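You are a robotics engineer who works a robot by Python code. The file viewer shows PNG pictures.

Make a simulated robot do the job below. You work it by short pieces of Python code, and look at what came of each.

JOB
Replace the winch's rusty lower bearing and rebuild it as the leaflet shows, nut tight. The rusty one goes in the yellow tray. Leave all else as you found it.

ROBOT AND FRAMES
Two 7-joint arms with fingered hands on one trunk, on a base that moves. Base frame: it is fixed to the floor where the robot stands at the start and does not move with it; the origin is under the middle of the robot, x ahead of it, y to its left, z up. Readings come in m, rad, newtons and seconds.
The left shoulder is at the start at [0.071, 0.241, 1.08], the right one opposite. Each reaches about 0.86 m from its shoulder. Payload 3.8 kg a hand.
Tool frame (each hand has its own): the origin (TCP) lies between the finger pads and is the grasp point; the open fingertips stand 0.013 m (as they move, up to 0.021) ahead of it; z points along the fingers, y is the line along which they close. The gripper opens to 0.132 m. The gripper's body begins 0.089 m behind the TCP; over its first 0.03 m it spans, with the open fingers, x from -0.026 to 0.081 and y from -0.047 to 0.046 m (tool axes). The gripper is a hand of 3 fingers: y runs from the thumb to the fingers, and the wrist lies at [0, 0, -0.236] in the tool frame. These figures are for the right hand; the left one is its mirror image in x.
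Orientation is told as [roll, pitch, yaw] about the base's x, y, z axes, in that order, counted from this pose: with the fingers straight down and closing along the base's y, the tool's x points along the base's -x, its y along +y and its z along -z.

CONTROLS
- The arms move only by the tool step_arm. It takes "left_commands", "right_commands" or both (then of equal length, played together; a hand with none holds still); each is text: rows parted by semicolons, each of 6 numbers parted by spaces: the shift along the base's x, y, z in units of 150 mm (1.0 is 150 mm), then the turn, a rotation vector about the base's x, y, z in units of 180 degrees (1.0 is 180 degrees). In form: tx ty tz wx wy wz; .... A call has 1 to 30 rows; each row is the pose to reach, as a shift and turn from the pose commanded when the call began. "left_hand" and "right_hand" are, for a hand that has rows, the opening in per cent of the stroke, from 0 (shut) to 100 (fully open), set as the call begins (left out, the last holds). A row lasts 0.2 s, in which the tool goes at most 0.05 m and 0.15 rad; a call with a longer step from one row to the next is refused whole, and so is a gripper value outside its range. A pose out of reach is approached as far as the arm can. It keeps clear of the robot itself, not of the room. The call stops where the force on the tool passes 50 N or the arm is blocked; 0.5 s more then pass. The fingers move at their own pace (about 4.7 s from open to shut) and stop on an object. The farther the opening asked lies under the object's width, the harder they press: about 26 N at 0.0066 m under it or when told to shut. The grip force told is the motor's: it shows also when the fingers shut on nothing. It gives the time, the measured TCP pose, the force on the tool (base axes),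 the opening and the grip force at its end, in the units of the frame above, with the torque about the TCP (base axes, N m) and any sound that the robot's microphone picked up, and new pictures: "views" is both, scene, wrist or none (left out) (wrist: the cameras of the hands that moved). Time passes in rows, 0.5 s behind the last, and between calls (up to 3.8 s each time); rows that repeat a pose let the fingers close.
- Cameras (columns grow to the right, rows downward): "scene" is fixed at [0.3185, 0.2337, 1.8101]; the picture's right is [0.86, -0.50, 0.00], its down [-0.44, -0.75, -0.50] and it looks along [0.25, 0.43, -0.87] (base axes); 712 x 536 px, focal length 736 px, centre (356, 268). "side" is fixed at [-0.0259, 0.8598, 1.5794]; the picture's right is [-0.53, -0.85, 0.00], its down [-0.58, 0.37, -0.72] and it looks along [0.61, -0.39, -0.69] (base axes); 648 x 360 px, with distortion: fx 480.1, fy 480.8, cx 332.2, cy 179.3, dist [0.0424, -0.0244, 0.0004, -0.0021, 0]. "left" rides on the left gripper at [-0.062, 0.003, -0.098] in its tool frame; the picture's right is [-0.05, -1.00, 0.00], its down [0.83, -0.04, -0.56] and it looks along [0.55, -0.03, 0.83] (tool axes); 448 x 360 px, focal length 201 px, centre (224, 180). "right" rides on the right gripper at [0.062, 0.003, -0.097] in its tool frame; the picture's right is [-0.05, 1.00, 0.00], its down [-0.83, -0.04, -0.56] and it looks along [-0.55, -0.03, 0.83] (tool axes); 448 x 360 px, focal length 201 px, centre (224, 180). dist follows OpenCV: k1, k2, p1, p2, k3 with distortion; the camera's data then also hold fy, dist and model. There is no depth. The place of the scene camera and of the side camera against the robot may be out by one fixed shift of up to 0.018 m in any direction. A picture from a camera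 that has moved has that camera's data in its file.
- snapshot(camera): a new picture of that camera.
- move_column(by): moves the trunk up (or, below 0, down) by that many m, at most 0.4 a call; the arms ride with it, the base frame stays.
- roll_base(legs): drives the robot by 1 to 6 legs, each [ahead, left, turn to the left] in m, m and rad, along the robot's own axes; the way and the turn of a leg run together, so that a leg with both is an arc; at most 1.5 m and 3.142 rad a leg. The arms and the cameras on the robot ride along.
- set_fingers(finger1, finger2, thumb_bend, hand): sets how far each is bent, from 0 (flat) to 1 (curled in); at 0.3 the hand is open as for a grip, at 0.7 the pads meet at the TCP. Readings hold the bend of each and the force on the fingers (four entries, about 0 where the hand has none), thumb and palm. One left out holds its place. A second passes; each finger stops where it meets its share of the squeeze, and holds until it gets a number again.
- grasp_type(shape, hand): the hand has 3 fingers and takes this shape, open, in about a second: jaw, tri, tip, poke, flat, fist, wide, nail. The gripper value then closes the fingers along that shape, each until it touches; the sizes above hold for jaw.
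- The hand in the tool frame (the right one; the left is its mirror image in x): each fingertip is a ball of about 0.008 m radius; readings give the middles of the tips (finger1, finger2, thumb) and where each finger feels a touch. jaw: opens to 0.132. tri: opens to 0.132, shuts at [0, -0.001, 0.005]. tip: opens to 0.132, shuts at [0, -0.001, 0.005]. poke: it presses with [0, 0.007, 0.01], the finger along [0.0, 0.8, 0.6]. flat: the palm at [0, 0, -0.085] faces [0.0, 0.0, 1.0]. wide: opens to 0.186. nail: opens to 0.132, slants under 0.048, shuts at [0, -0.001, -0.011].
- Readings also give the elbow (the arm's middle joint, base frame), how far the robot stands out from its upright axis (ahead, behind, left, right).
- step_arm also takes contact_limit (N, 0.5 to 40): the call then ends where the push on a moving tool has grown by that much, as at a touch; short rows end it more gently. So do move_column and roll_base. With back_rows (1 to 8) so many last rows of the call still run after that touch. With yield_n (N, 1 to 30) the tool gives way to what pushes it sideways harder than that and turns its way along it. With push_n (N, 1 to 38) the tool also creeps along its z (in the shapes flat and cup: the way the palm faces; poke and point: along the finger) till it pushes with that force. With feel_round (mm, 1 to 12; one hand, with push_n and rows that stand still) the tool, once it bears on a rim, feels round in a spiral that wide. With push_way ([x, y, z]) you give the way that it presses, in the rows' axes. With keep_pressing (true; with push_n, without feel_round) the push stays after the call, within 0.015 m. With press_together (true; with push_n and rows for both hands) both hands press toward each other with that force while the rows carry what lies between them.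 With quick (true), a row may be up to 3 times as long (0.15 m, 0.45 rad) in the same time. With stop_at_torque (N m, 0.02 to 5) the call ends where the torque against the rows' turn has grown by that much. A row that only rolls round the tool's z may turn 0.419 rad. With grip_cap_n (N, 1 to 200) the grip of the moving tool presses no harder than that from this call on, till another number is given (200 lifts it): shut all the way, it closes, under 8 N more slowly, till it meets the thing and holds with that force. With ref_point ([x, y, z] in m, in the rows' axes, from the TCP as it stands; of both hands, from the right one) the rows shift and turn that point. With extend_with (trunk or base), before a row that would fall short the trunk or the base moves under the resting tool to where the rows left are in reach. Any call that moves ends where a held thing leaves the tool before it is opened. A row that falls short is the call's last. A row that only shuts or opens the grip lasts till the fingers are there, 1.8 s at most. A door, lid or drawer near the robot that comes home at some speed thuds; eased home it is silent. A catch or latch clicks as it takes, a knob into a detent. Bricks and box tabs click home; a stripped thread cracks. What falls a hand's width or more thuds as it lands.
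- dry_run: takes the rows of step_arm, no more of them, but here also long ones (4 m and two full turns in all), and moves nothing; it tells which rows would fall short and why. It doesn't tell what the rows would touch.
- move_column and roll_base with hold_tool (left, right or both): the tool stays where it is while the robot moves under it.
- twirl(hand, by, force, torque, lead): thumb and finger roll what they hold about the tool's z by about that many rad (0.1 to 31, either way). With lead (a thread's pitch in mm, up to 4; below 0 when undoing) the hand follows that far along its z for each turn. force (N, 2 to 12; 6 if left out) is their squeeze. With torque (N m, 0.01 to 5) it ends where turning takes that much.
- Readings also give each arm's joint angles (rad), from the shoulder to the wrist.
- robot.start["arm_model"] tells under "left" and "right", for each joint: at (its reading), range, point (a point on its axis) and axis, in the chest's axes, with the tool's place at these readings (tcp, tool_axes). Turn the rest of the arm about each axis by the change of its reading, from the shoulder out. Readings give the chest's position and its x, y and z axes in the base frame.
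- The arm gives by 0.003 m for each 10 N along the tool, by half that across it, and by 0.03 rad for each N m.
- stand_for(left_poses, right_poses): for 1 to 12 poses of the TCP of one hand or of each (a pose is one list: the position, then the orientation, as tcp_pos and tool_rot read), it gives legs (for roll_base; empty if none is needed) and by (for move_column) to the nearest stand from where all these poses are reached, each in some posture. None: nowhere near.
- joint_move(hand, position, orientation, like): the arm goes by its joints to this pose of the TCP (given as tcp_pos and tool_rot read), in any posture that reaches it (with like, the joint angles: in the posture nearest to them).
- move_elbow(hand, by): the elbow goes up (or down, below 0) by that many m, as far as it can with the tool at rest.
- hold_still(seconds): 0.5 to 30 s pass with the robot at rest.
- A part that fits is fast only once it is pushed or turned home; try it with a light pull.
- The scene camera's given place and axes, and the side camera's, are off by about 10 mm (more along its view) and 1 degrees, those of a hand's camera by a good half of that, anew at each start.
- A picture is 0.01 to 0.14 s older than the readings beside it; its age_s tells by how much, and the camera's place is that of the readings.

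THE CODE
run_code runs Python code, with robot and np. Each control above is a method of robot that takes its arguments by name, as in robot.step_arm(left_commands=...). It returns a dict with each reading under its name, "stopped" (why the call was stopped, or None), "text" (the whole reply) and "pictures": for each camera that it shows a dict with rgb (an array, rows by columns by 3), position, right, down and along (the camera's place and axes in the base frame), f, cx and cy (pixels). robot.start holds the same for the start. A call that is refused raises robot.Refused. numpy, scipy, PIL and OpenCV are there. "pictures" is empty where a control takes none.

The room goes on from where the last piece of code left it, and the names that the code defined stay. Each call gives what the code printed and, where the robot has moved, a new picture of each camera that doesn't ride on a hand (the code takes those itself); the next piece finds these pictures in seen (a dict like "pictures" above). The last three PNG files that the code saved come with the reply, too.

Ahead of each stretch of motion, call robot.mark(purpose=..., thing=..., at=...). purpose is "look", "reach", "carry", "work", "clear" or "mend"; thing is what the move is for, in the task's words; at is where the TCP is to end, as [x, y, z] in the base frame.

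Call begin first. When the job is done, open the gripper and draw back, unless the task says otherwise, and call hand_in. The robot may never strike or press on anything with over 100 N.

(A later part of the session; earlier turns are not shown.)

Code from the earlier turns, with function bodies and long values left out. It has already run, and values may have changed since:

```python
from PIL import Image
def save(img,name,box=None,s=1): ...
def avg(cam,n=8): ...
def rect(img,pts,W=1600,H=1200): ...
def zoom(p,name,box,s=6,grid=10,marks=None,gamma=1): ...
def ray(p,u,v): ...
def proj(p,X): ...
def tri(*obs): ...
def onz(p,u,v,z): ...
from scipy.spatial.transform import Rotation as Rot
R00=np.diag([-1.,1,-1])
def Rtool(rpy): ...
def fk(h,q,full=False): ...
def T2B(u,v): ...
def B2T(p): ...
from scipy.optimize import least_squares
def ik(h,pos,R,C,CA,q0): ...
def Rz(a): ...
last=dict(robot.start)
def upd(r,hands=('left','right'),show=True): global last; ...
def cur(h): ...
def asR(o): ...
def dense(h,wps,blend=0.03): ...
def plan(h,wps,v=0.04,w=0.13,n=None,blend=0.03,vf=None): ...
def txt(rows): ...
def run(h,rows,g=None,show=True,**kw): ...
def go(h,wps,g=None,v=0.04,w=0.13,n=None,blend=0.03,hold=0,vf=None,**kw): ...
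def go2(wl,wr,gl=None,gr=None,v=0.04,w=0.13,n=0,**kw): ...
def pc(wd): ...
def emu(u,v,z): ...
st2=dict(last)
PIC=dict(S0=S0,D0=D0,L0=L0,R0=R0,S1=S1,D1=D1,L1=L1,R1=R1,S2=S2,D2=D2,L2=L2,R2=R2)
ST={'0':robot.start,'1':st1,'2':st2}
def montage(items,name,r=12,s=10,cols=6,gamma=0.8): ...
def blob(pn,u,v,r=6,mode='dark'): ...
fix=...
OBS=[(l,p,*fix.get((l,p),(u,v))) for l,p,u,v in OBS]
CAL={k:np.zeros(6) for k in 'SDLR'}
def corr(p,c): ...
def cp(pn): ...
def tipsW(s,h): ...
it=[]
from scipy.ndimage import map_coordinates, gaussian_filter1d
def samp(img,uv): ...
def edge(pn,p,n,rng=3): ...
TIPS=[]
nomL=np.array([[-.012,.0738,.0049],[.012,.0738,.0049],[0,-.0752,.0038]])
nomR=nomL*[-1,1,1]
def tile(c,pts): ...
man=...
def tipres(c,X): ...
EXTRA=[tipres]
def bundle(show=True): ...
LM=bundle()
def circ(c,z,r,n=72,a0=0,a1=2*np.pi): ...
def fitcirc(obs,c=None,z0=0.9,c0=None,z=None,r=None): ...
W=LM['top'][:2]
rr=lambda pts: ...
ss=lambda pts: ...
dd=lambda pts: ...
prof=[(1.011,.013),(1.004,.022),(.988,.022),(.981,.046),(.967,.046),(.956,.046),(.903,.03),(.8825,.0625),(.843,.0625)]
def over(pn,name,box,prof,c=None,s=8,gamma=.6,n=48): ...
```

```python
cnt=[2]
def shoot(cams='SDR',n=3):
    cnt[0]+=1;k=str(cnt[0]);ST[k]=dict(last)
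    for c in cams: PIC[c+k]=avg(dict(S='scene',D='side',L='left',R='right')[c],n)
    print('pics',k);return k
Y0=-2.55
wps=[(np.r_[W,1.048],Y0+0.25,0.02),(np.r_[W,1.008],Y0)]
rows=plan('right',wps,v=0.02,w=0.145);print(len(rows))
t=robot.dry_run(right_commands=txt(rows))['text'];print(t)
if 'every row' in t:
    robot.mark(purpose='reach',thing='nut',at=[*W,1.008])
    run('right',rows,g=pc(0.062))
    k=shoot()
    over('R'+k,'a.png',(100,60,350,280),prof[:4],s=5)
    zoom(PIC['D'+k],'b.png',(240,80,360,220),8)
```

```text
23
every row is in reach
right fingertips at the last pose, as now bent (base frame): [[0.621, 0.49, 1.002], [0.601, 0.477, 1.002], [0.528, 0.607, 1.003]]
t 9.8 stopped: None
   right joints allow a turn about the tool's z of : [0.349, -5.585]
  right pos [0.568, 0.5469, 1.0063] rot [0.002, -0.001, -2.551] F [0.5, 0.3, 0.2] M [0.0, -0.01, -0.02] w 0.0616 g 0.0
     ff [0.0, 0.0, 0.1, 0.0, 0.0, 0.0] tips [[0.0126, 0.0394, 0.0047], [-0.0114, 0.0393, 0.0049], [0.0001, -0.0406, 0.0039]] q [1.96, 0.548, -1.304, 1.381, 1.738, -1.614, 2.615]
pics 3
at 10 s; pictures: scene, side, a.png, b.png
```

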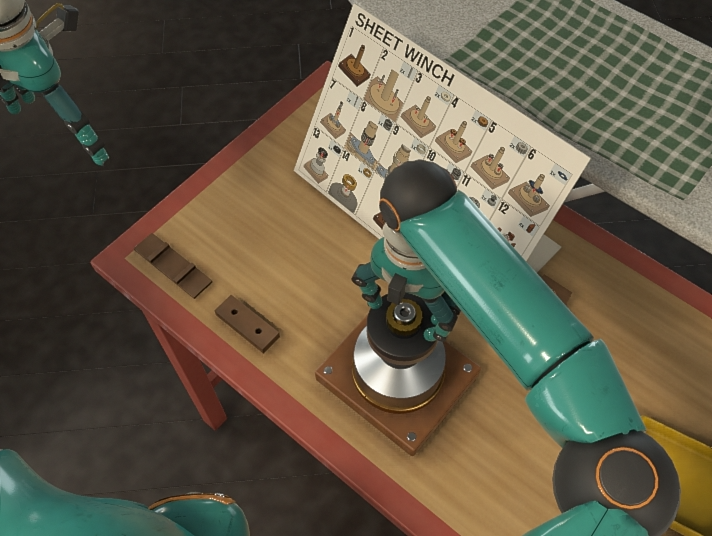

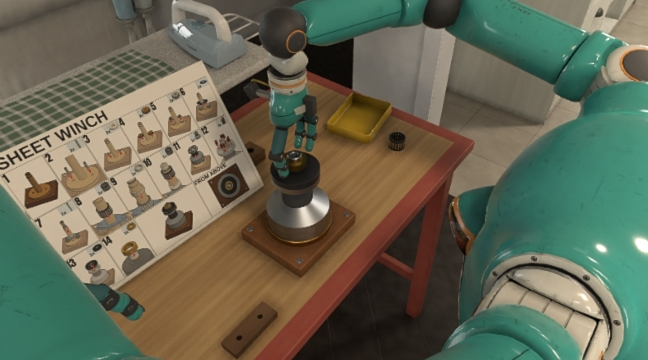

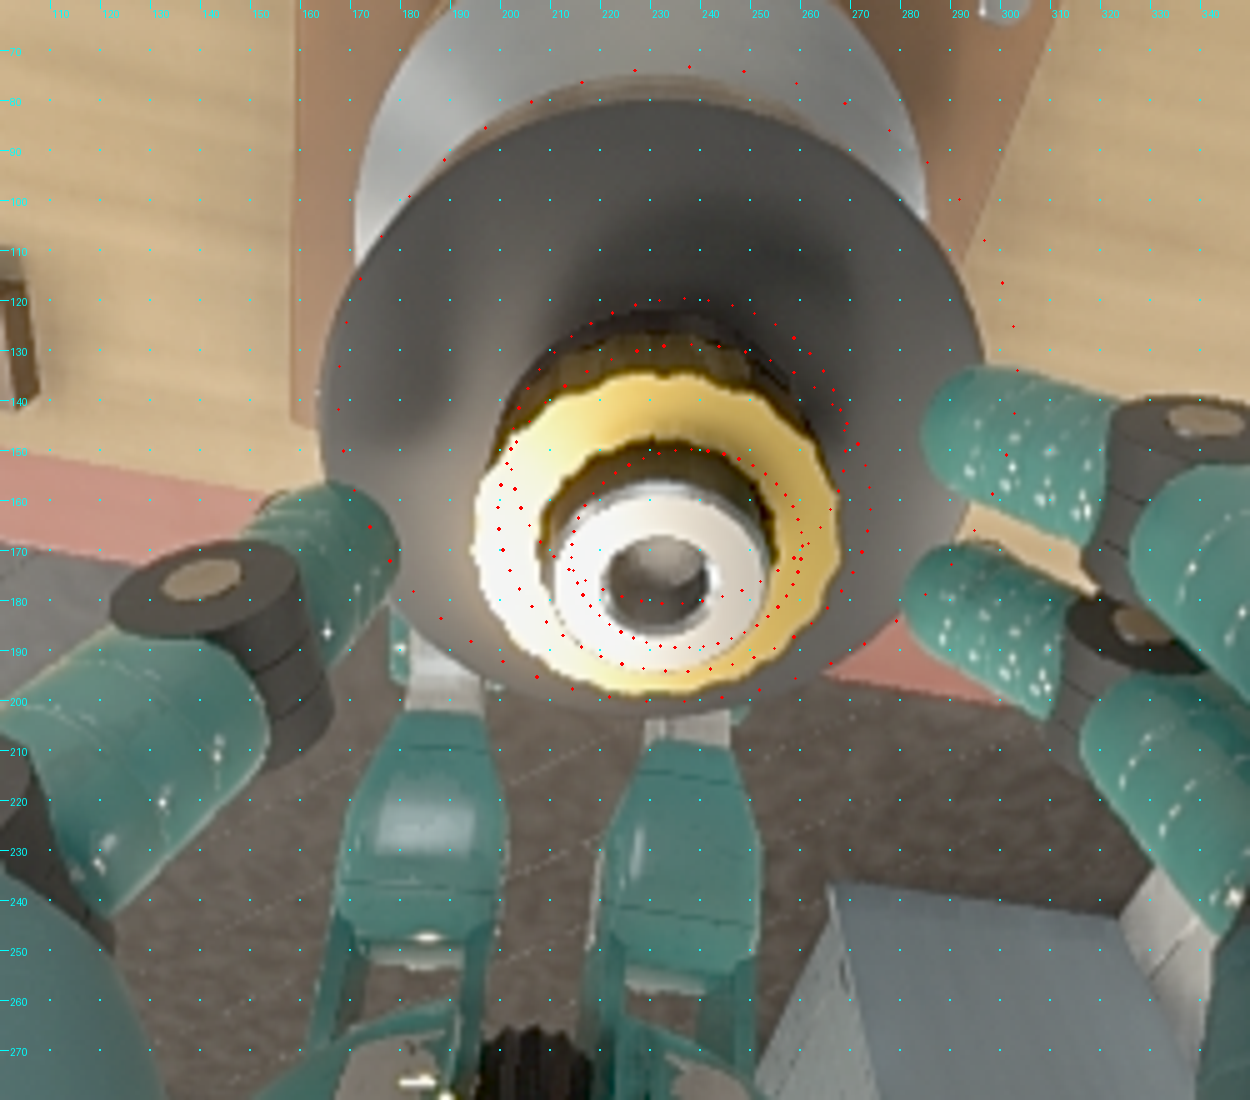

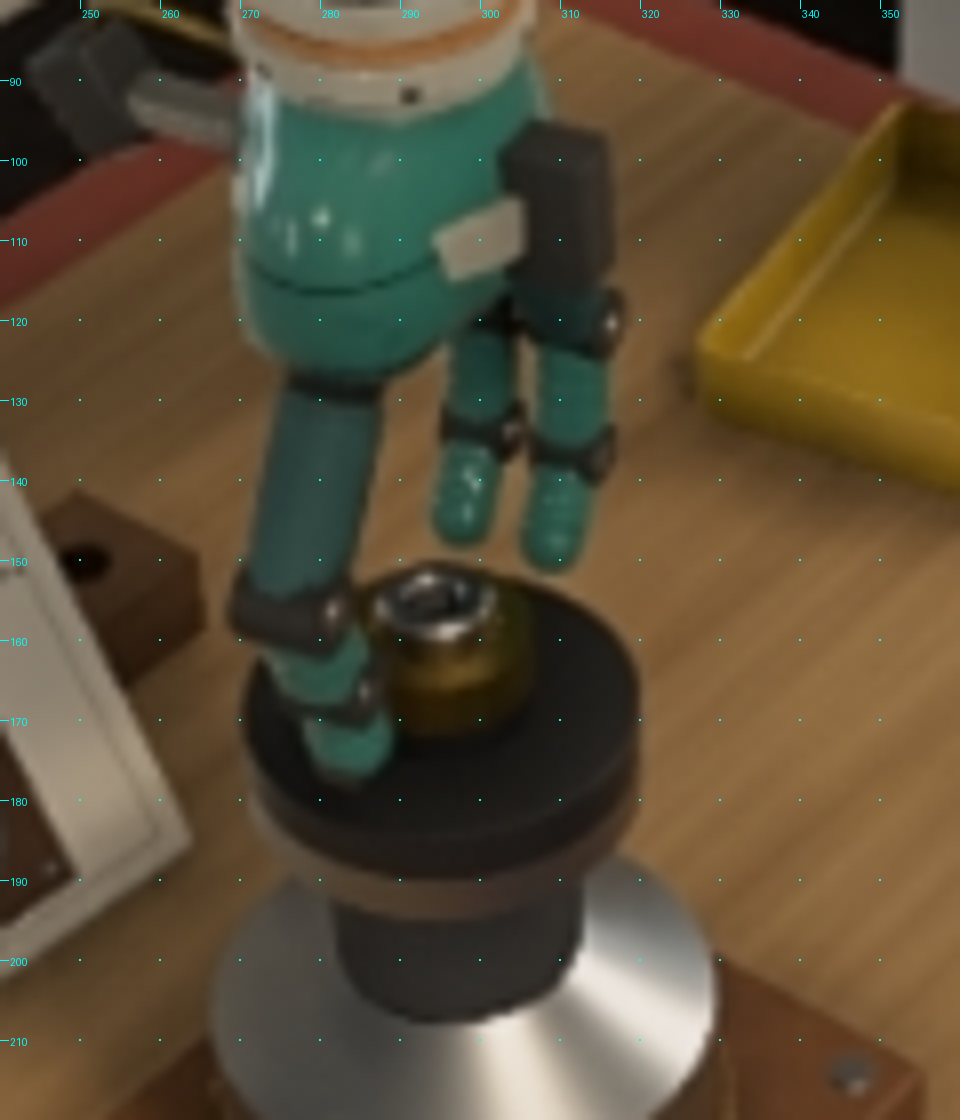

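```python
for k in '0123':
    s=ST[k];p=PIC['R'+k];print(Rtool(s['right_tool_rot']).T@(p['position']-s['right_tcp_pos']), s['robot x, y, heading'],s['chest position'])
    for h in ['left','right']:
        print('   fk-meas',np.array(s['chest position'])+np.array(s['chest axes']).T@fk(h,s[h+'_joint angles'])[0]-s[h+'_tcp_pos'], s[h+'_tcp_pos'])
save(PIC['R3']['rgb'],'a.png',None,3)
it=[]
for pn,h in [('S3','right'),('D3','right'),('R3','right')]:
    for i,uv in enumerate(proj(cp(pn),tipsW(ST[pn[1]],h))):
        it.append((h[0]+str(i),pn,*uv))
for l in ['h1','h2','b2','b4','b3','top','nb']:
    it.append((l,'R3',*proj(cp('R3'),LM[l])[0]))
montage(it,'b.png',r=18,s=7,cols=6)
```

```text
[ 0.0633  0.0018 -0.0967] [-0.0019, -0.0007, 0.002] [0.0368, -0.0001, 1.0898]
   fk-meas [-0.0003  0.0006  0.0005] [0.3919, 0.4897, 1.0499]
   fk-meas [-0.0002 -0.0009 -0.0002] [0.3649, 0.0727, 0.9916]
[ 0.0628  0.0025 -0.0983] [-0.0018, -0.0007, 0.002] [0.0105, -0.0001, 1.155]
   fk-meas [ 0.0004 -0.0006 -0.0001] [0.3933, 0.4905, 1.1085]
   fk-meas [ 0.0016 -0.0013  0.0006] [0.3651, 0.073, 1.0493]
[ 0.0643  0.0045 -0.0962] [0.1203, 0.3404, 0.377] [0.1304, 0.3403, 1.1552]
   fk-meas [ 0.0007 -0.0014  0.0012] [0.3055, 0.9393, 1.1096]
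   fk-meas [-0.0017 -0.0005 -0.0009] [0.436, 0.5389, 1.0521]
[ 0.0626  0.0055 -0.0974] [0.1203, 0.3407, 0.377] [0.1302, 0.3417, 1.1538]
   fk-meas [ 0.0004 -0.0014  0.0002] [0.3053, 0.9396, 1.1106]
   fk-meas [ 0.0007 -0.0017 -0.0004] [0.568, 0.5469, 1.0063]
at 10 s; pictures: a.png, b.png
```

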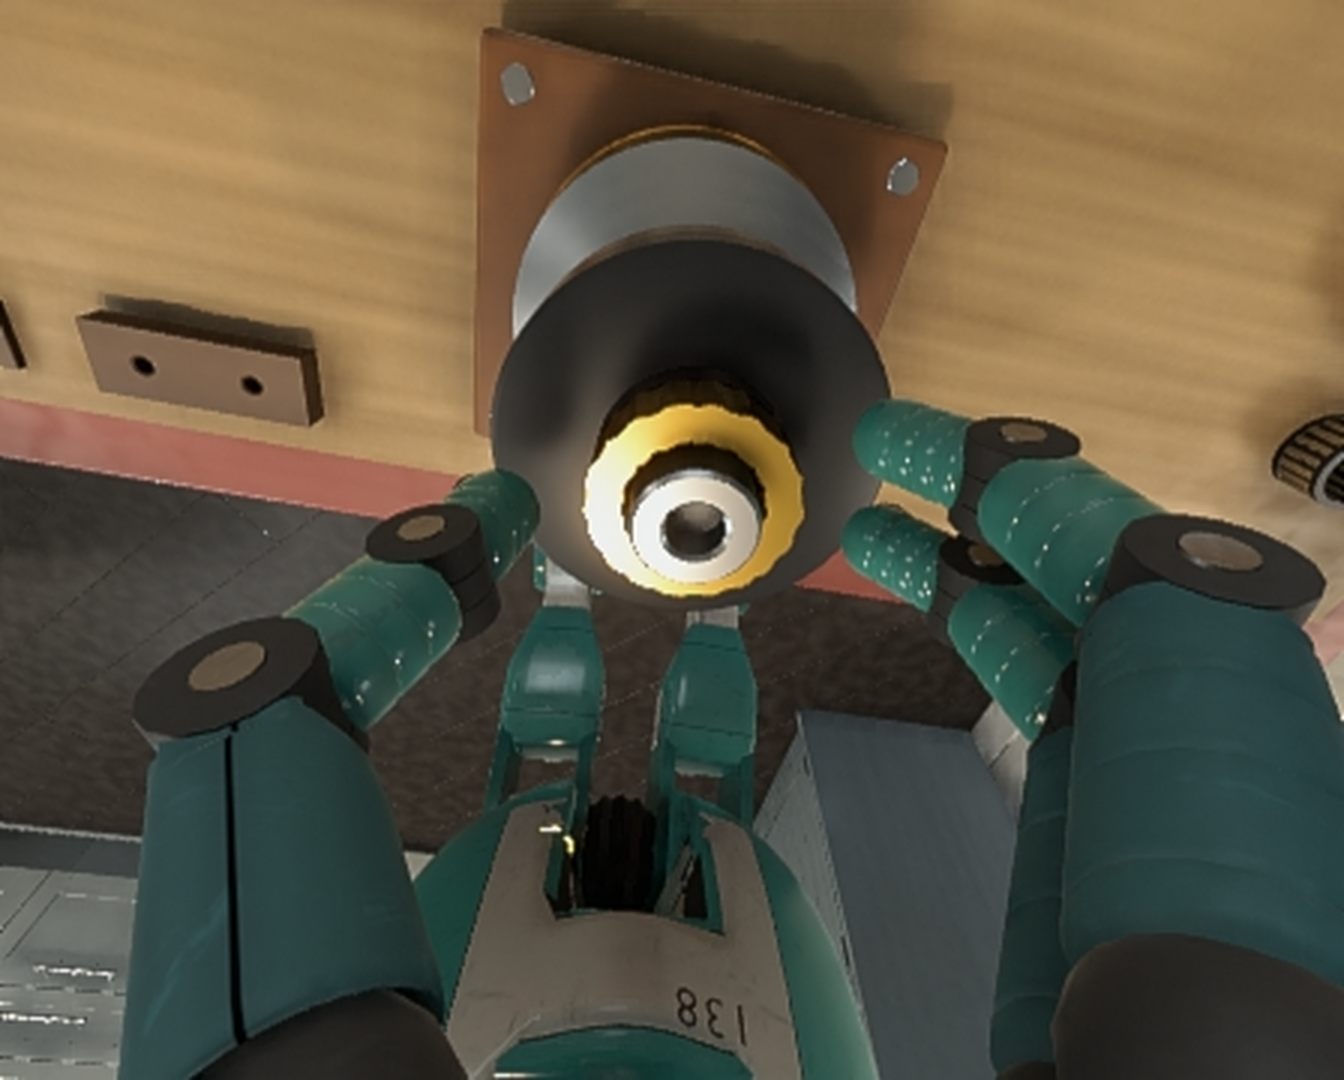

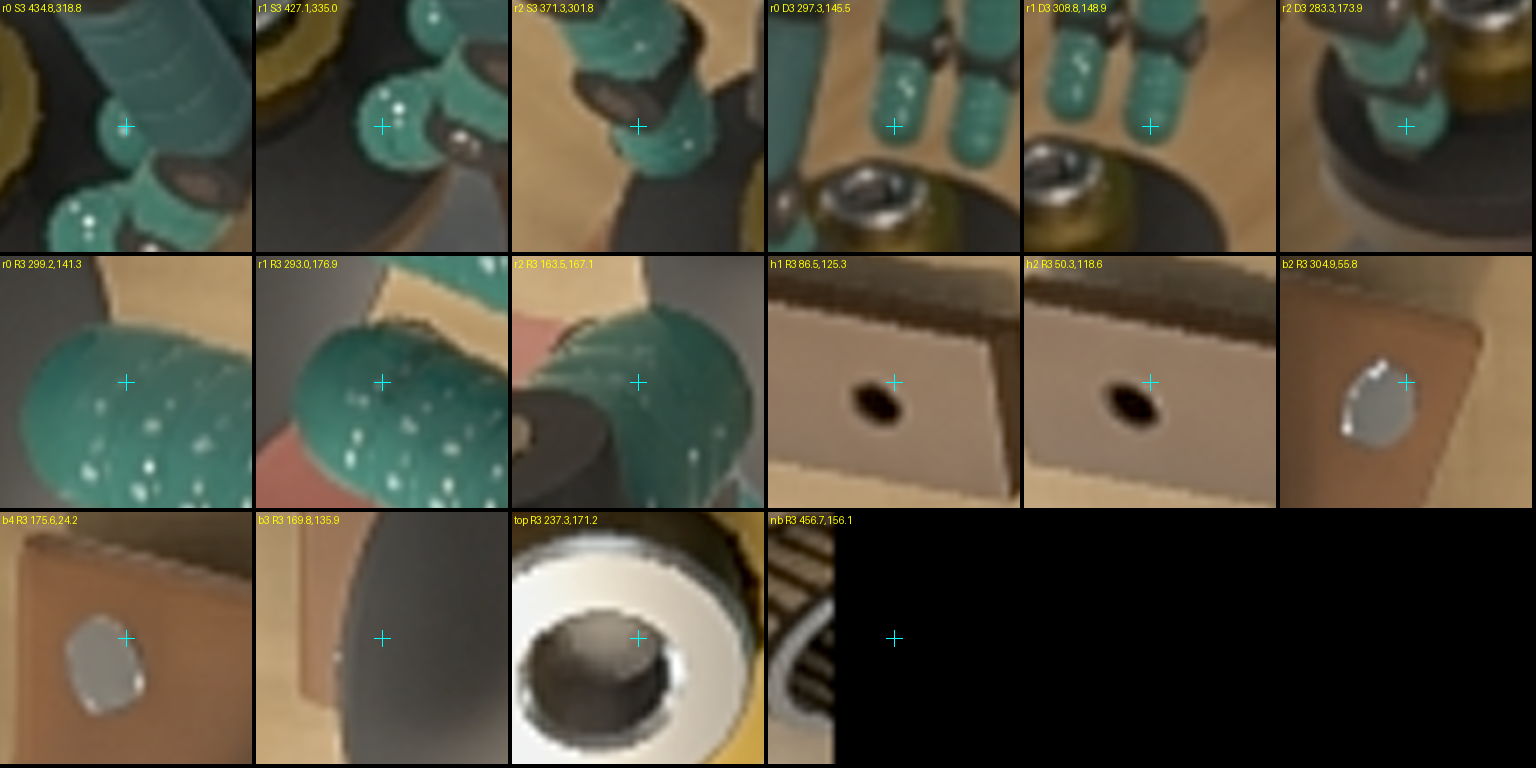

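```python
PIC['L3']=avg('left',3)
for c,h in (('L','left'),('R','right')):
    for k in '0123':
        s=ST[k];p=PIC[c+k];Rt=Rtool(s[h+'_tool_rot'])
        CA=np.array(s['chest axes']).T;pf,Rf=fk(h,s[h+'_joint angles']);pf=np.array(s['chest position'])+CA@pf;Rf=CA@Rf
        print(c,k,p['position'],p['along'],p['right'],'|',Rt.T@(p['position']-s[h+'_tcp_pos']),Rt.T@p['along'],Rt.T@p['right'],'|',Rf.T@(p['position']-pf),Rf.T@p['along'])
r=robot.snapshot(camera='right');print(r.keys(),r['pictures']['right']['position'])
```

```text
L 0 [0.4539 0.4929 1.148 ] [-0.5548 -0.0295 -0.8315] [ 0.0524 -0.9986  0.0005] | [-0.062   0.0031 -0.0981] [ 0.5548 -0.0289  0.8315] [-0.0514 -0.9987 -0.0005] | [-0.0621  0.0026 -0.0977] [ 0.5539 -0.0295  0.8321]
L 1 [0.4565 0.4944 1.2058] [-0.5552 -0.0313 -0.8311] [ 0.0525 -0.9987  0.0025] | [-0.0628  0.0038 -0.0976] [ 0.5519 -0.0302  0.8333] [-0.0505 -0.9988 -0.0027] | [-0.0623  0.0041 -0.0976] [ 0.5514 -0.0284  0.8337]
L 2 [0.363  0.9651 1.2072] [-0.5036 -0.2334 -0.8319] [ 0.4175 -0.9087  0.0023] | [-0.0633  0.0027 -0.0974] [ 0.5568 -0.0302  0.8302] [-0.0497 -0.9988 -0.0031] | [-0.063   0.0043 -0.0963] [ 0.5551 -0.031   0.8313]
L 3 [0.3619 0.9666 1.2086] [-0.5023 -0.2328 -0.8327] [ 0.4183 -0.9084  0.0017] | [-0.0629  0.0039 -0.0978] [ 0.5553 -0.0285  0.8311] [-0.0505 -0.9988 -0.0005] | [-0.0629  0.0056 -0.0977] [ 0.5545 -0.0304  0.8316]
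R 0 [0.3016 0.0744 1.0883] [ 0.555  -0.0289 -0.8313] [0.0527 0.9987 0.0006] | [ 0.0633  0.0018 -0.0967] [-0.555  -0.0295  0.8313] [-0.0537  0.9986 -0.0006] | [ 0.0632  0.0025 -0.0969] [-0.5556 -0.0278  0.831 ]
R 1 [0.3029 0.0755 1.148 ] [ 0.5482 -0.0282 -0.8359] [ 0.0508  0.9987 -0.0004] | [ 0.0628  0.0025 -0.0983] [-0.5532 -0.0282  0.8326] [-0.0508  0.9987  0.0001] | [ 0.0645  0.0036 -0.0976] [-0.5542 -0.0265  0.832 ]
R 2 [0.3748 0.5193 1.1484] [ 0.5251  0.1776 -0.8324] [-0.3194  0.9476  0.0007] | [ 0.0643  0.0045 -0.0962] [-0.5552 -0.0301  0.8313] [-0.0539  0.9985  0.0002] | [ 0.0626  0.0043 -0.097 ] [-0.5558 -0.0298  0.8309]
R 3 [0.623  0.5774 1.1036] [-0.4773 -0.2874 -0.8304] [ 0.5142 -0.8576  0.0012] | [ 0.0626  0.0055 -0.0974] [-0.5557 -0.0287  0.8309] [-0.0505  0.9987  0.0008] | [ 0.063   0.0036 -0.0977] [-0.5561 -0.0283  0.8307]
dict_keys(['stopped', 'text', 'taken', 'pictures']) [0.623  0.5774 1.1036]
at 10 s; pictures: none, as the robot has not moved
```

```python
HN=dict(L='left',R='right')
def rmean(Rs,w=None): return Rot.from_matrix(np.array(Rs)).mean(w).as_matrix()
def pose2(s,h):
    CA=np.array(s['chest axes']).T;pf,Rf=fk(h,s[h+'_joint angles'])
    return (0.55*np.array(s[h+'_tcp_pos'])+0.45*(np.array(s['chest position'])+CA@pf)),rmean([Rtool(s[h+'_tool_rot']),CA@Rf])
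def camR(p): return Rot.from_matrix(np.array([p['right'],p['down'],p['along']]).T).as_matrix()
MOUNT={}
for c,h in HN.items():
    a=[];b=[]
    for k in '0123':
        p,R=pose2(ST[k],h);a.append(R.T@(PIC[c+k]['position']-p));b.append(R.T@camR(PIC[c+k]))
    nom=np.array([-.062,.003,-.098]) if c=='L' else np.array([.062,.003,-.097])
    MOUNT[c]=(np.clip(np.mean(a,0),nom-.0004,nom+.0004),rmean(b));print(c,np.mean(a,0))
def fuse(pn):
    P=PIC[pn];c=pn[0]
    if 'tool' in P: return
    p,R=pose2(ST[pn[1:]],HN[c]);t,M=MOUNT[c]
    R=rmean([R,camR(P)@M.T],[2,1]);p=0.63*p+0.37*(P['position']-R@t)
    P['tool']=(p,R);P['position']=p+R@t;P['right'],P['down'],P['along']=(R@M).T
for pn in list(PIC):
    if pn[0] in 'LR': fuse(pn)
def shoot(cams='SDR',n=3):
    cnt[0]+=1;k=str(cnt[0]);ST[k]=dict(last)
    for c in cams:
        PIC[c+k]=avg(dict(S='scene',D='side',L='left',R='right')[c],n)
        if c in 'LR': fuse(c+k); print(c+k,'tool',PIC[c+k]['tool'][0],Rot.from_matrix(PIC[c+k]['tool'][1]@R00).as_euler('xyz'))
    print('pics',k);return k
TIPS=[]
for (pn,i),(c,cc,pts) in man.items():
    tp,tR=PIC[pn]['tool'];Xw=tp+tR@(nomL if pn[0]=='L' else nomR)[i]
    for p,q in zip(tile(c,pts),pts):
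        n=np.array(q,float)-cc;n/=np.linalg.norm(n)
        TIPS.append((pn,edge(pn,p,n,1.2)[0],Xw))
tp,tR=PIC['R3']['tool']
for t,cc,a0,a1 in [([.012,.0393,.0048],(299,147),110,270),([-.012,.0393,.0048],(293.5,181),130,260),([0,-.0406,.0039],(165.5,170),-95,25)]:
    for a in np.radians(np.linspace(a0,a1,7)):
        n=np.array([np.cos(a),np.sin(a)]);TIPS.append(('R3',edge('R3',cc+13.6*n,n,2)[0],tp+tR@t))
def tipres(c,X):
    cc={pn:corr(PIC[pn],c[pn[0]]) for pn in {t[0] for t in TIPS}};r=[]
    for pn,uv,Xw in TIPS:
        o,d=ray(cc[pn],*uv); r.append(np.linalg.norm(np.cross(Xw-o,d)))
    r=np.array(r); tipres.r=r
    return np.r_[(r-r.mean())/0.0007,(r.mean()-0.008)/0.0003]
FT=[('D3',(297.6,144.8),tp+tR@[.012,.0393,.0048]),('D3',(308.9,148),tp+tR@[-.012,.0393,.0048]),('D3',(284,172.8),tp+tR@[0,-.0406,.0039]),('S3',(430.2,335),tp+tR@[-.012,.0393,.0048]),('S3',(437,319),tp+tR@[.012,.0393,.0048]),('S3',(375.3,302.3),tp+tR@[0,-.0406,.0039])]
def ftres(c,X):
    ftres.r=np.ravel([(proj(corr(PIC[pn],c[pn[0]]),Xw)[0]-uv) for pn,uv,Xw in FT]);return ftres.r/1.0
EXTRA=[tipres,ftres]
OBS+=[('h1','R3',*blob('R3',84,128.5)),('h2','R3',*blob('R3',48,122)),('b2','R3',*blob('R3',301,59,9,'grey')),('b4','R3',*blob('R3',172.5,28,10,'grey')),('top','R3',231.8,177.3)]
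LM=bundle();print((tipres.r*1000).round(1),ftres.r.round(1));print(tp)
W=LM['top'][:2]
r3=lambda pts:[('R3',100+x/5,60+y/5) for x,y in pts]
print('nut top',fitcirc(r3([(473,535),(840,535),(655,372),(650,694),(530,420),(785,420),(790,645),(525,640)])+rr([(285,1040),(440,945),(598,1050)])+ss([(534,245),(788,245),(660,131),(660,360)]),c0=W,z0=1))
print('nut bore',fitcirc(r3([(540,545),(776,535),(655,440)]),W,z=LM['top'][2]-.007))
print('nut bottom',fitcirc(r3([(660,335)])+rr([(450,865),(360,885),(540,885)])+dd([(478,222)]),W,r=0.022,z0=1))
print('cap top',fitcirc(r3([(655,100),(320,410),(985,360),(650,717),(420,195),(890,195)])+rr([(160,890),(460,697),(755,895),(220,1020),(690,1025),(250,755),(690,770)])+ss([(655,76),(400,310),(911,310),(655,540)])+dd([(333,200),(630,195),(480,302)]),c0=W,z0=1))
```

```text
L [-0.0627  0.0037 -0.0975]
R [ 0.0633  0.0035 -0.0972]
S [-0.0001  0.0078 -0.0073  0.0078 -0.0007  0.0029] [0.003  0.0028 0.0028 0.0027 0.0029 0.002 ]
D [ 0.0163 -0.0086  0.0124 -0.0031  0.0004  0.0057] [0.0029 0.0027 0.0022 0.0028 0.003  0.0021]
L [-0.0019  0.0028 -0.0068 -0.0212  0.0028  0.0005] [0.0005 0.0006 0.0006 0.0024 0.0014 0.0015]
R [-0.005   0.0036 -0.0024  0.0059  0.0011 -0.0023] [0.0003 0.0003 0.0006 0.0014 0.0012 0.0015]
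b1 [0.5321 0.4521 0.8296] [0.0004 0.0004 0.001 ]
b2 [0.6554 0.4966 0.8296] [0.0005 0.0005 0.001 ]
b3 [0.4808 0.594  0.8296] [0.0004 0.0004 0.0009]
b4 [0.604  0.6387 0.8296] [0.0004 0.0004 0.0009]
cFR [1.0821 0.2408 0.8001] [0.0028 0.0016 0.0014]
cNL [0.2998 0.9391 0.8001] [0.0008 0.0008 0.0014]
cNR [0.6088 0.0729 0.8001] [0.0015 0.0009 0.0014]
h1 [0.4243 0.7075 0.8148] [0.0005 0.0005 0.0007]
h2 [0.4075 0.7548 0.8148] [0.0005 0.0006 0.0007]
lBL [0.6152 0.9551 0.8022] [0.0013 0.0014 0.0019]
lBR [0.7302 0.548  0.8023] [0.0013 0.0008 0.0018]
nb [0.6778 0.2033 0.8271] [0.001  0.0008 0.001 ]
sh [0.8302 0.532  0.8279] [0.0022 0.0009 0.0025]
top [0.5677 0.5453 1.0109] [0.0003 0.0003 0.0005]
[] rms 0.16504612929549645
[7.3 7.8 8.2 8.4 8.5 8.7 8.  7.2 7.3 7.4 8.3 8.2 8.1 8.5 9.1 9.6 7.7 7.6 7.8 7.8 7.9 7.4 7.3 7.7 8.  8.1 8.5 8.4 8.8 8.5 8.5 8.2 8.5 8.2 8.5 8.7 8.7
 8.1 7.8 7.2 8.2 7.7 8.8 8.4 8.5 8.6 7.9 8.6 8.8 8.8 8.9 8.7 8.9 8.7] [ 0.2 -0.6  0.5 -0.6 -0.4 -0.5  0.1  0.5  0.9  0.5 -0.6 -0.4]
[0.5687 0.5458 1.0063]
nut top {'c': array([0.568 , 0.5453]), 'z': 1.0031, 'r': 0.0221, 'rms': 0.0003}
nut bore {'c': array([0.5677, 0.5453]), 'z': 1.0039, 'r': 0.0144, 'rms': 0.0004}
nut bottom {'c': array([0.5677, 0.5453]), 'z': 0.9887, 'r': 0.022, 'rms': 0.0004}
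cap top {'c': array([0.568 , 0.5451]), 'z': 0.9791, 'r': 0.0457, 'rms': 0.0009}
at 10 s; pictures: none, as the robot has not moved
```

```python
W=np.array([0.568,0.5454])
_cache={}
def cur(h):
    key=(h,last['time'])
    if key not in _cache:
        c=h[0].upper();P=robot.snapshot(camera=h)['pictures'][h]
        p,R=pose2(last,h);t,M=MOUNT[c]
        R=rmean([R,camR(P)@M.T],[2,1]);p=0.63*p+0.37*(P['position']-R@t);_cache[key]=(p,R)
    p,R=_cache[key];return p.copy(),R.copy()
def rpy(h): return Rot.from_matrix(cur(h)[1]@R00).as_euler('xyz')
robot.mark(purpose='reach',thing='nut',at=[*W,1.0005])
d=np.array([-0.0009,0.0001,-0.0058,0,0,0])
r=run('right',[d*.6,d,d,d],g=0)
print(cur('right')[0],rpy('right'))
k=shoot()
over('R'+k,'a.png',(100,60,350,280),prof[:2],s=4)
print(r['text'])
```

```text
t 11.0 stopped: None
   left_mean force : [0.19, -0.3, -0.08]
   right_mean force : [0.07, 0.13, 0.47]
   right_touch : [[0.0087, 0.0208, 0.0066], [-0.0092, 0.0214, 0.006], [0.0001, -0.0197, 0.0054]]
   right joints allow a turn about the tool's z of : [0.349, -5.585]
  right pos [0.5678, 0.5461, 1.0004] rot [0.002, -0.001, -2.549] F [0.9, -0.2, -0.4] M [0.0, 0.0, 0.01] w 0.0341 g 17.7
     ff [1.7, 1.8, 0.1, 0.1, 3.4, 0.0] tips [[0.0117, 0.0265, 0.0064], [-0.0121, 0.0269, 0.0057], [-0.0001, -0.028, 0.0044]] q [1.951, 0.545, -1.307, 1.386, 1.731, -1.607, 2.618]
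[0.5677 0.546  1.0004] [ 0.0014 -0.0009 -2.5492]
R4 tool [0.5677 0.546  1.0004] [ 0.0014 -0.0009 -2.5492]
pics 4
time: 11.0
left_tcp_pos: [0.3052, 0.9395, 1.1104]
left_tool_rot: [0.001, -0.003, 0.381]
left_contact_force: [-0.1, -0.3, 0.9]
left_mean force: [0.19, -0.3, -0.08]
left_moment: [-0.01, -0.02, 0.0]
left_width: 0.1319
left_grip_force: 0.0
left_shape: jaw
left_bend: [0.3, 0.3, 0.3]
left_finger forces: [0.0, 0.0, 0.0, 0.0, 0.1, 0.0]
left_fingertips: [[-0.0122, 0.0732, 0.0047], [0.0118, 0.0742, 0.0047], [0.0002, -0.0754, 0.0037]]
left_joint angles: [0.157, 2.164, 0.161, 1.571, -0.99, 1.587, -1.433]
left_elbow: [0.0222, 0.8438, 1.3236]
right_tcp_pos: [0.5678, 0.5461, 1.0004]
right_tool_rot: [0.002, -0.001, -2.549]
right_contact_force: [0.9, -0.2, -0.4]
right_mean force: [0.07, 0.13, 0.47]
right_moment: [0.0, 0.0, 0.01]
right_width: 0.0341
right_grip_force: 17.7
right_shape: jaw
right_bend: [0.58, 0.58, 0.6]
right_finger forces: [1.7, 1.8, 0.1, 0.1, 3.4, 0.0]
right_fingertips: [[0.0117, 0.0265, 0.0064], [-0.0121, 0.0269, 0.0057], [-0.0001, -0.028, 0.0044]]
right_touch: [[0.0087, 0.0208, 0.0066], [-0.0092, 0.0214, 0.006], [0.0001, -0.0197, 0.0054]]
right_joint angles: [1.951, 0.545, -1.307, 1.386, 1.731, -1.607, 2.618]
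right_elbow: [0.5612, 0.2486, 1.2191]
right joints allow a turn about the tool's z of: [0.349, -5.585]
trunk travel left (down, up): [-0.45, 0.032]
robot x, y, heading: [0.1203, 0.3407, 0.377]
stands out: [0.579, 0.28, 0.577, 0.318]
chest position: [0.13, 0.3417, 1.1538]
chest axes: [[0.8964, 0.3556, -0.2645], [-0.3687, 0.9295, 0.0], [0.2459, 0.0975, 0.9644]]
at 11 s; pictures: scene, side, a.png
```

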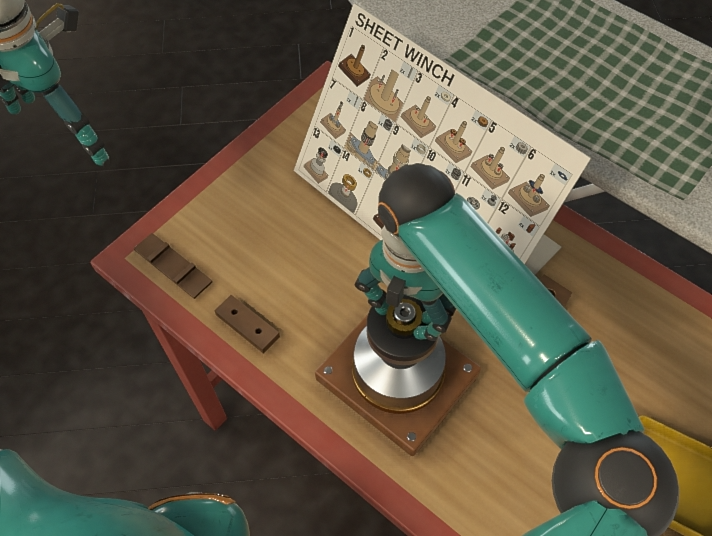

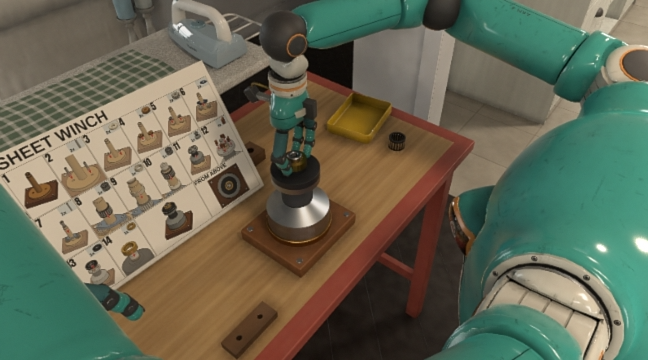

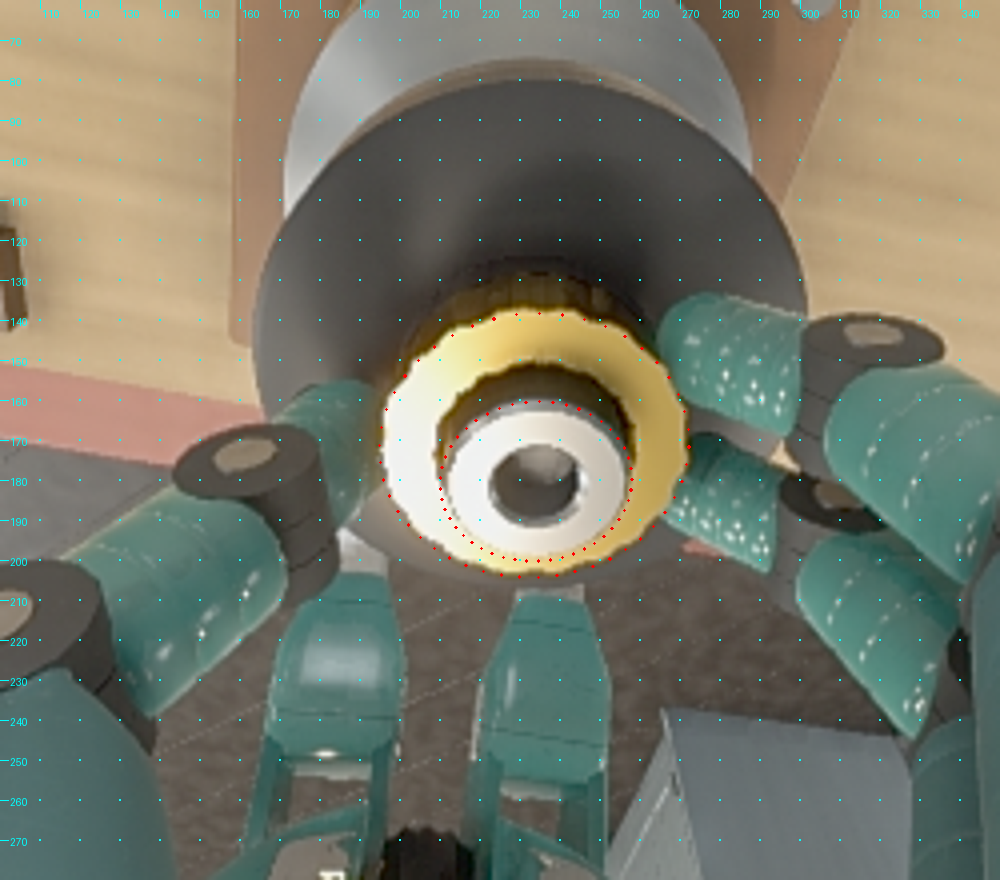

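```python
def turnrows(ang,pitch,step=0.38,pre=0,slow=(0.3,0.65),d=(0,0,0)):
    N=int(np.ceil(abs(ang)/step+len(slow)-sum(slow)+0.5));N=max(N,len(slow)+1)
    wt=np.ones(N);wt[:len(slow)]=slow;wt[-1]=0.5
    s=np.cumsum(wt)/wt.sum()
    return [np.zeros(6)]*pre+[np.r_[np.array(d)*x+[0,0,pitch*ang*x/(2*np.pi)],0,0,ang*x] for x in s]
robot.mark(purpose='work',thing='nut',at=[*W,1.002])
r=run('right',turnrows(2.8,0.003,pre=2,slow=(.2,.35,.6)),stop_at_torque=1.5)
print(r.get('right_touch'))
k=shoot()
over('R'+k,'a.png',(100,60,350,280),prof[:2],s=4)
```

```text
t 13.8 stopped: None
   right_touch : [[0.01, 0.0191, 0.0056], [-0.009, 0.0213, 0.0052], [0.0001, -0.0213, 0.004]]
   right joints allow a turn about the tool's z of : [3.142, -2.793]
  right pos [0.568, 0.5438, 1.0016] rot [-0.003, 0.004, 0.249] F [-1.5, -2.3, -3.1] M [0.09, 0.05, -0.03] w 0.0353 g 26.2
     ff [12.5, 12.3, 0.0, 0.0, 26.3, 0.0] tips [[0.012, 0.025, 0.0048], [-0.0123, 0.0246, 0.0055], [-0.0002, -0.0266, 0.0041]] q [1.887, 0.529, -1.206, 1.391, 1.655, -1.681, -0.171]
[[0.01, 0.0191, 0.0056], [-0.009, 0.0213, 0.0052], [0.0001, -0.0213, 0.004]]
R5 tool [0.5677 0.5432 1.0011] [-0.0027  0.0031  0.2491]
pics 5
at 14 s; pictures: scene, side, a.png
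```

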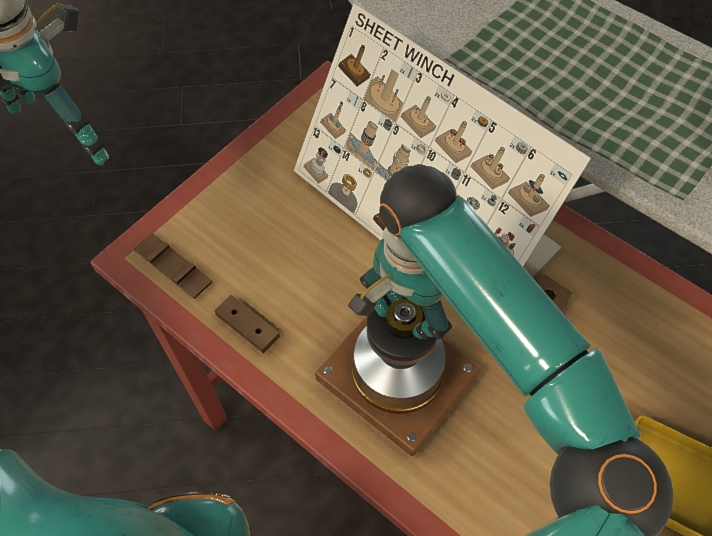

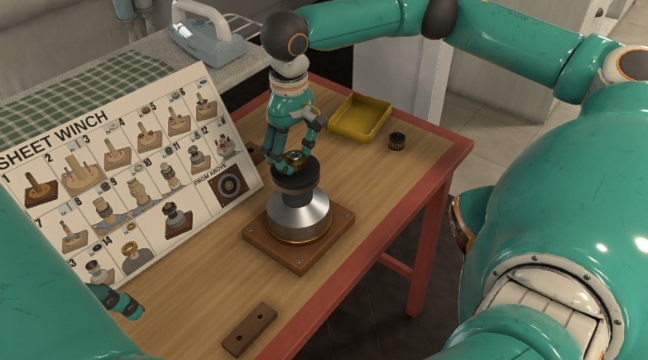

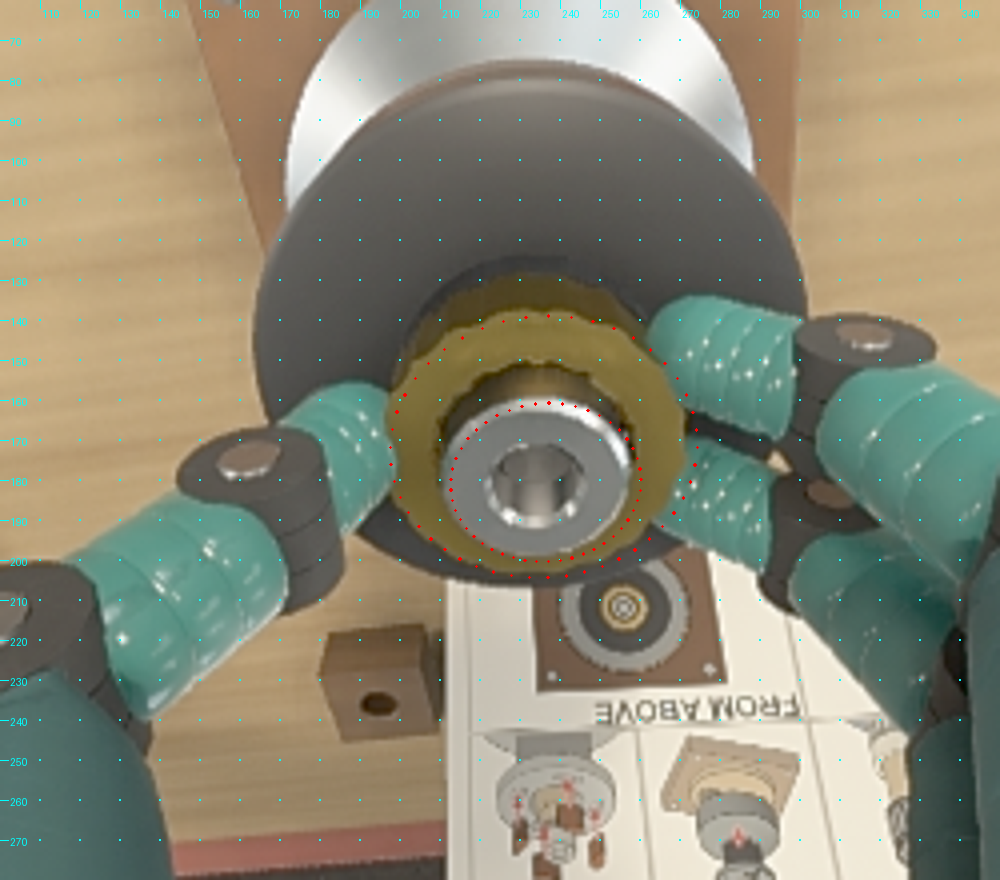

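```python
rows=turnrows(2.7,0.0018,d=(-0.0004,-0.0005,0))
r=run('right',rows,stop_at_torque=1.5)
k=shoot()
over('R'+k,'a.png',(100,60,350,280),prof[:2],s=4)
def strip(pns,box,name,s=10,gamma=.7):
    ims=[Image.fromarray((255*(PIC[p]['rgb']/255.)**gamma).astype(np.uint8)).crop(box) for p in pns]
    w,h=ims[0].size;M=Image.new('RGB',(len(ims)*(w*s+4),h*s))
    for i,im in enumerate(ims): M.paste(im.resize((w*s,h*s),Image.BICUBIC),(i*(w*s+4),0))
    M.save(name)
strip(['R4','R5','R'+k],(190,115,280,210),'b.png',6)
```

```text
t 15.9 stopped: None
   right_touch : [[0.0103, 0.0204, 0.0052], [-0.009, 0.0213, 0.0046], [-0.0007, -0.0216, 0.0034]]
   right joints allow a turn about the tool's z of : [5.934, 0.0]
  right pos [0.5696, 0.5464, 1.0013] rot [0.002, -0.003, 2.95] F [2.9, 4.4, -2.1] M [-0.04, -0.02, -0.05] w 0.0356 g 25.8
     ff [11.8, 11.5, 0.1, 0.0, 27.2, 0.0] tips [[0.012, 0.025, 0.0048], [-0.0123, 0.0246, 0.0055], [-0.0002, -0.0266, 0.0041]] q [1.854, 0.513, -1.152, 1.386, 1.614, -1.716, -2.875]
R6 tool [0.5686 0.546  1.0014] [ 0.0008 -0.0031  2.952 ]
pics 6
at 16 s; pictures: scene, side, a.png, b.png
```

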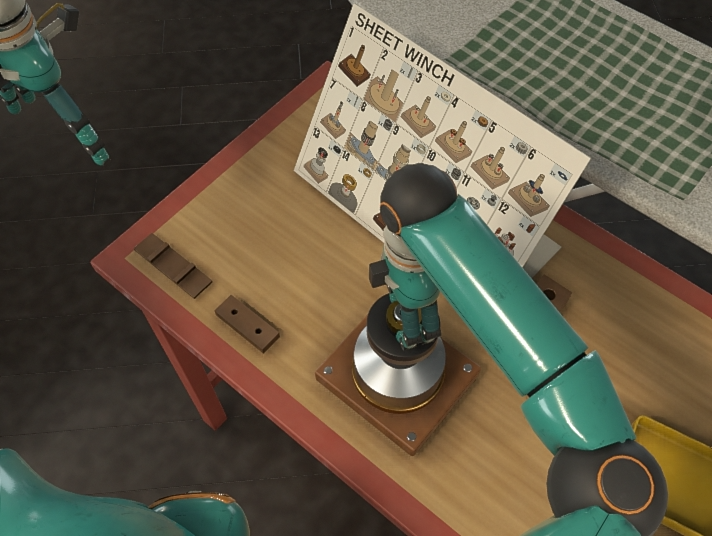

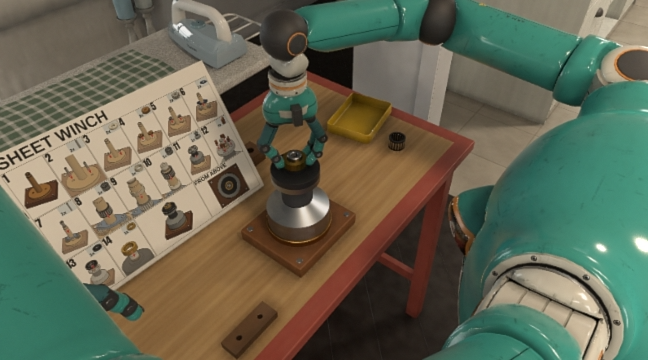

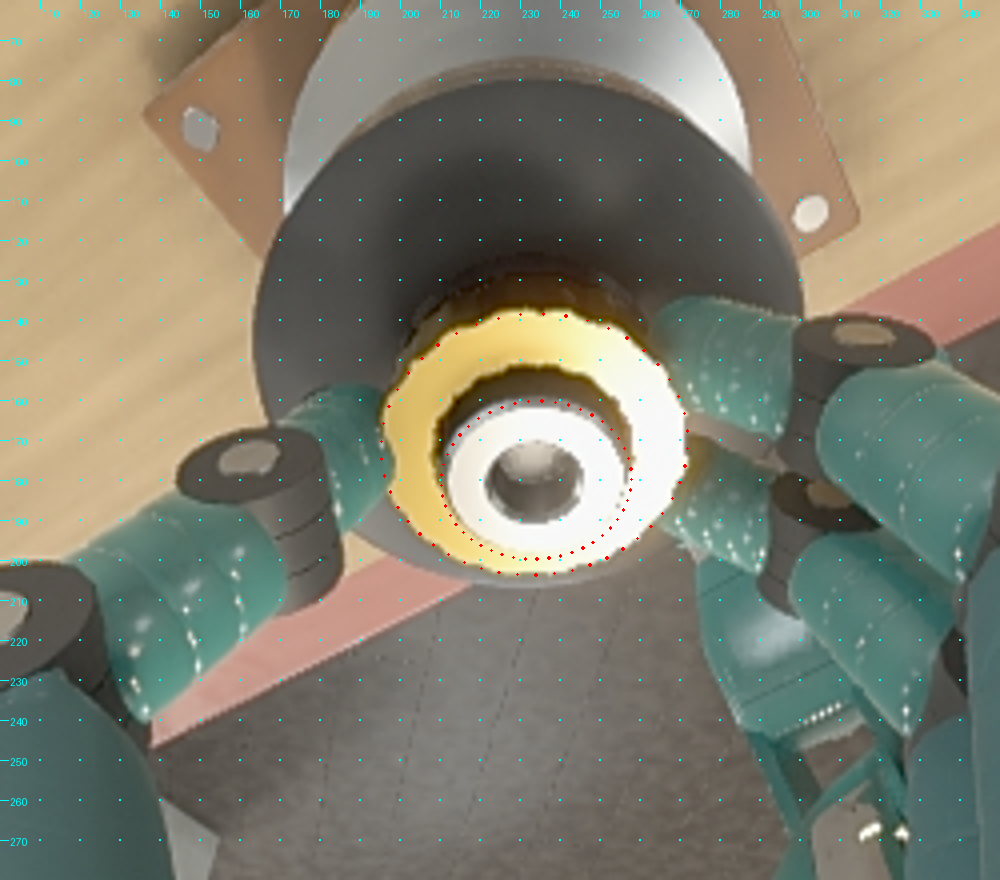

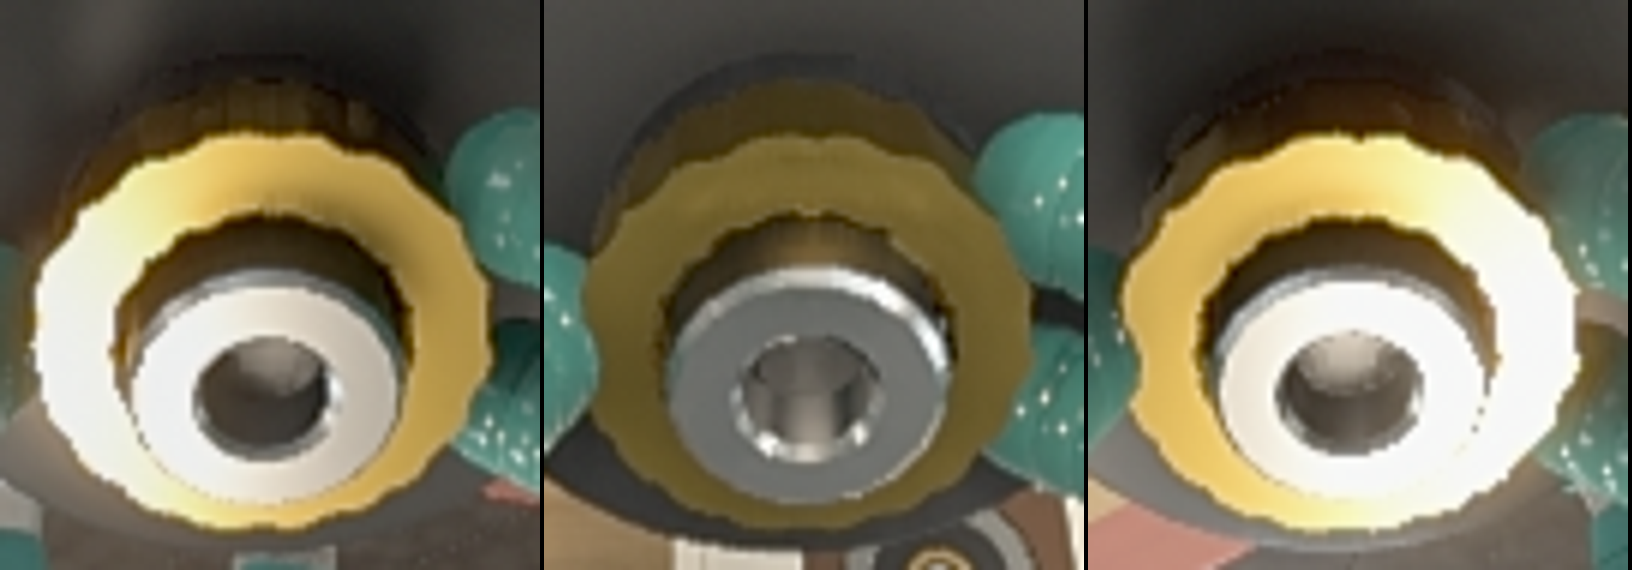

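```python
tot=5.5
robot.mark(purpose='work',thing='nut',at=[*W,1.003])
r=run('right',turnrows(-5.8,0,step=.41,pre=1,slow=(.4,),d=(0.0004,0.0005,-0.0012)),g=pc(0.052))
print(cur('right')[0])
r=run('right',[np.zeros(6)],g=0)
r=run('right',turnrows(5.8,0.0015,step=.41,slow=(.4,),d=(0,0,0.0013)),stop_at_torque=1.5);tot+=5.8
k=shoot()
strip(['R4','R6','R'+k],(190,115,280,210),'b.png',6)
strip(['D3','D6','D'+k],(272,135,318,185),'a.png',11)
```

```text
t 21.4 stopped: None
   right joints allow a turn about the tool's z of : [0.0, -5.934]
  right pos [0.5677, 0.5442, 1.0017] rot [0.0, -0.003, -2.856] F [-0.2, -0.6, 0.2] M [-0.01, -0.02, 0.02] w 0.0513 g 0.1
     ff [0.0, 0.0, 0.1, 0.0, 0.1, 0.1] tips [[0.012, 0.0338, 0.0049], [-0.0123, 0.0339, 0.0049], [-0.0001, -0.0354, 0.0036]] q [1.932, 0.543, -1.285, 1.388, 1.717, -1.62, 2.925]
[0.5676 0.5447 1.0013]
t 22.8 stopped: None
   left_mean force : [-0.15, -0.09, 0.1]
   right_mean force : [-0.12, 0.26, 0.32]
   right_touch : [[0.0103, 0.0203, 0.0052], [-0.009, 0.0199, 0.0044], [-0.0007, -0.0208, 0.0042]]
   right joints allow a turn about the tool's z of : [0.0, -5.934]
  right pos [0.5678, 0.5445, 1.0014] rot [0.0, -0.003, -2.854] F [-0.1, 1.1, -0.2] M [0.03, 0.01, -0.06] w 0.0359 g 25.7
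     ff [11.9, 12.1, 0.0, 0.0, 24.6, 0.0] tips [[0.0124, 0.0253, 0.0044], [-0.0121, 0.0242, 0.0052], [0.0004, -0.0265, 0.0046]] q [1.932, 0.543, -1.285, 1.386, 1.716, -1.62, 2.922]
t 26.3 stopped: None
   right_touch : [[0.0106, 0.0202, 0.0048], [-0.0086, 0.0207, 0.0052], [-0.0008, -0.0205, 0.0038]]
   right joints allow a turn about the tool's z of : [5.934, 0.0]
  right pos [0.5692, 0.5461, 1.0033] rot [0.004, -0.001, 2.95] F [-0.2, 2.7, -3.7] M [-0.01, 0.02, -0.03] w 0.035 g 26.3
     ff [11.7, 11.7, 0.1, 0.0, 25.2, 0.0] tips [[0.0124, 0.0253, 0.0044], [-0.0121, 0.0242, 0.0052], [0.0004, -0.0265, 0.0046]] q [1.854, 0.511, -1.145, 1.386, 1.609, -1.726, -2.871]
R7 tool [0.5681 0.5457 1.0033] [ 0.0028 -0.0005  2.9507]
pics 7
at 26 s; pictures: scene, side, b.png, a.png
```

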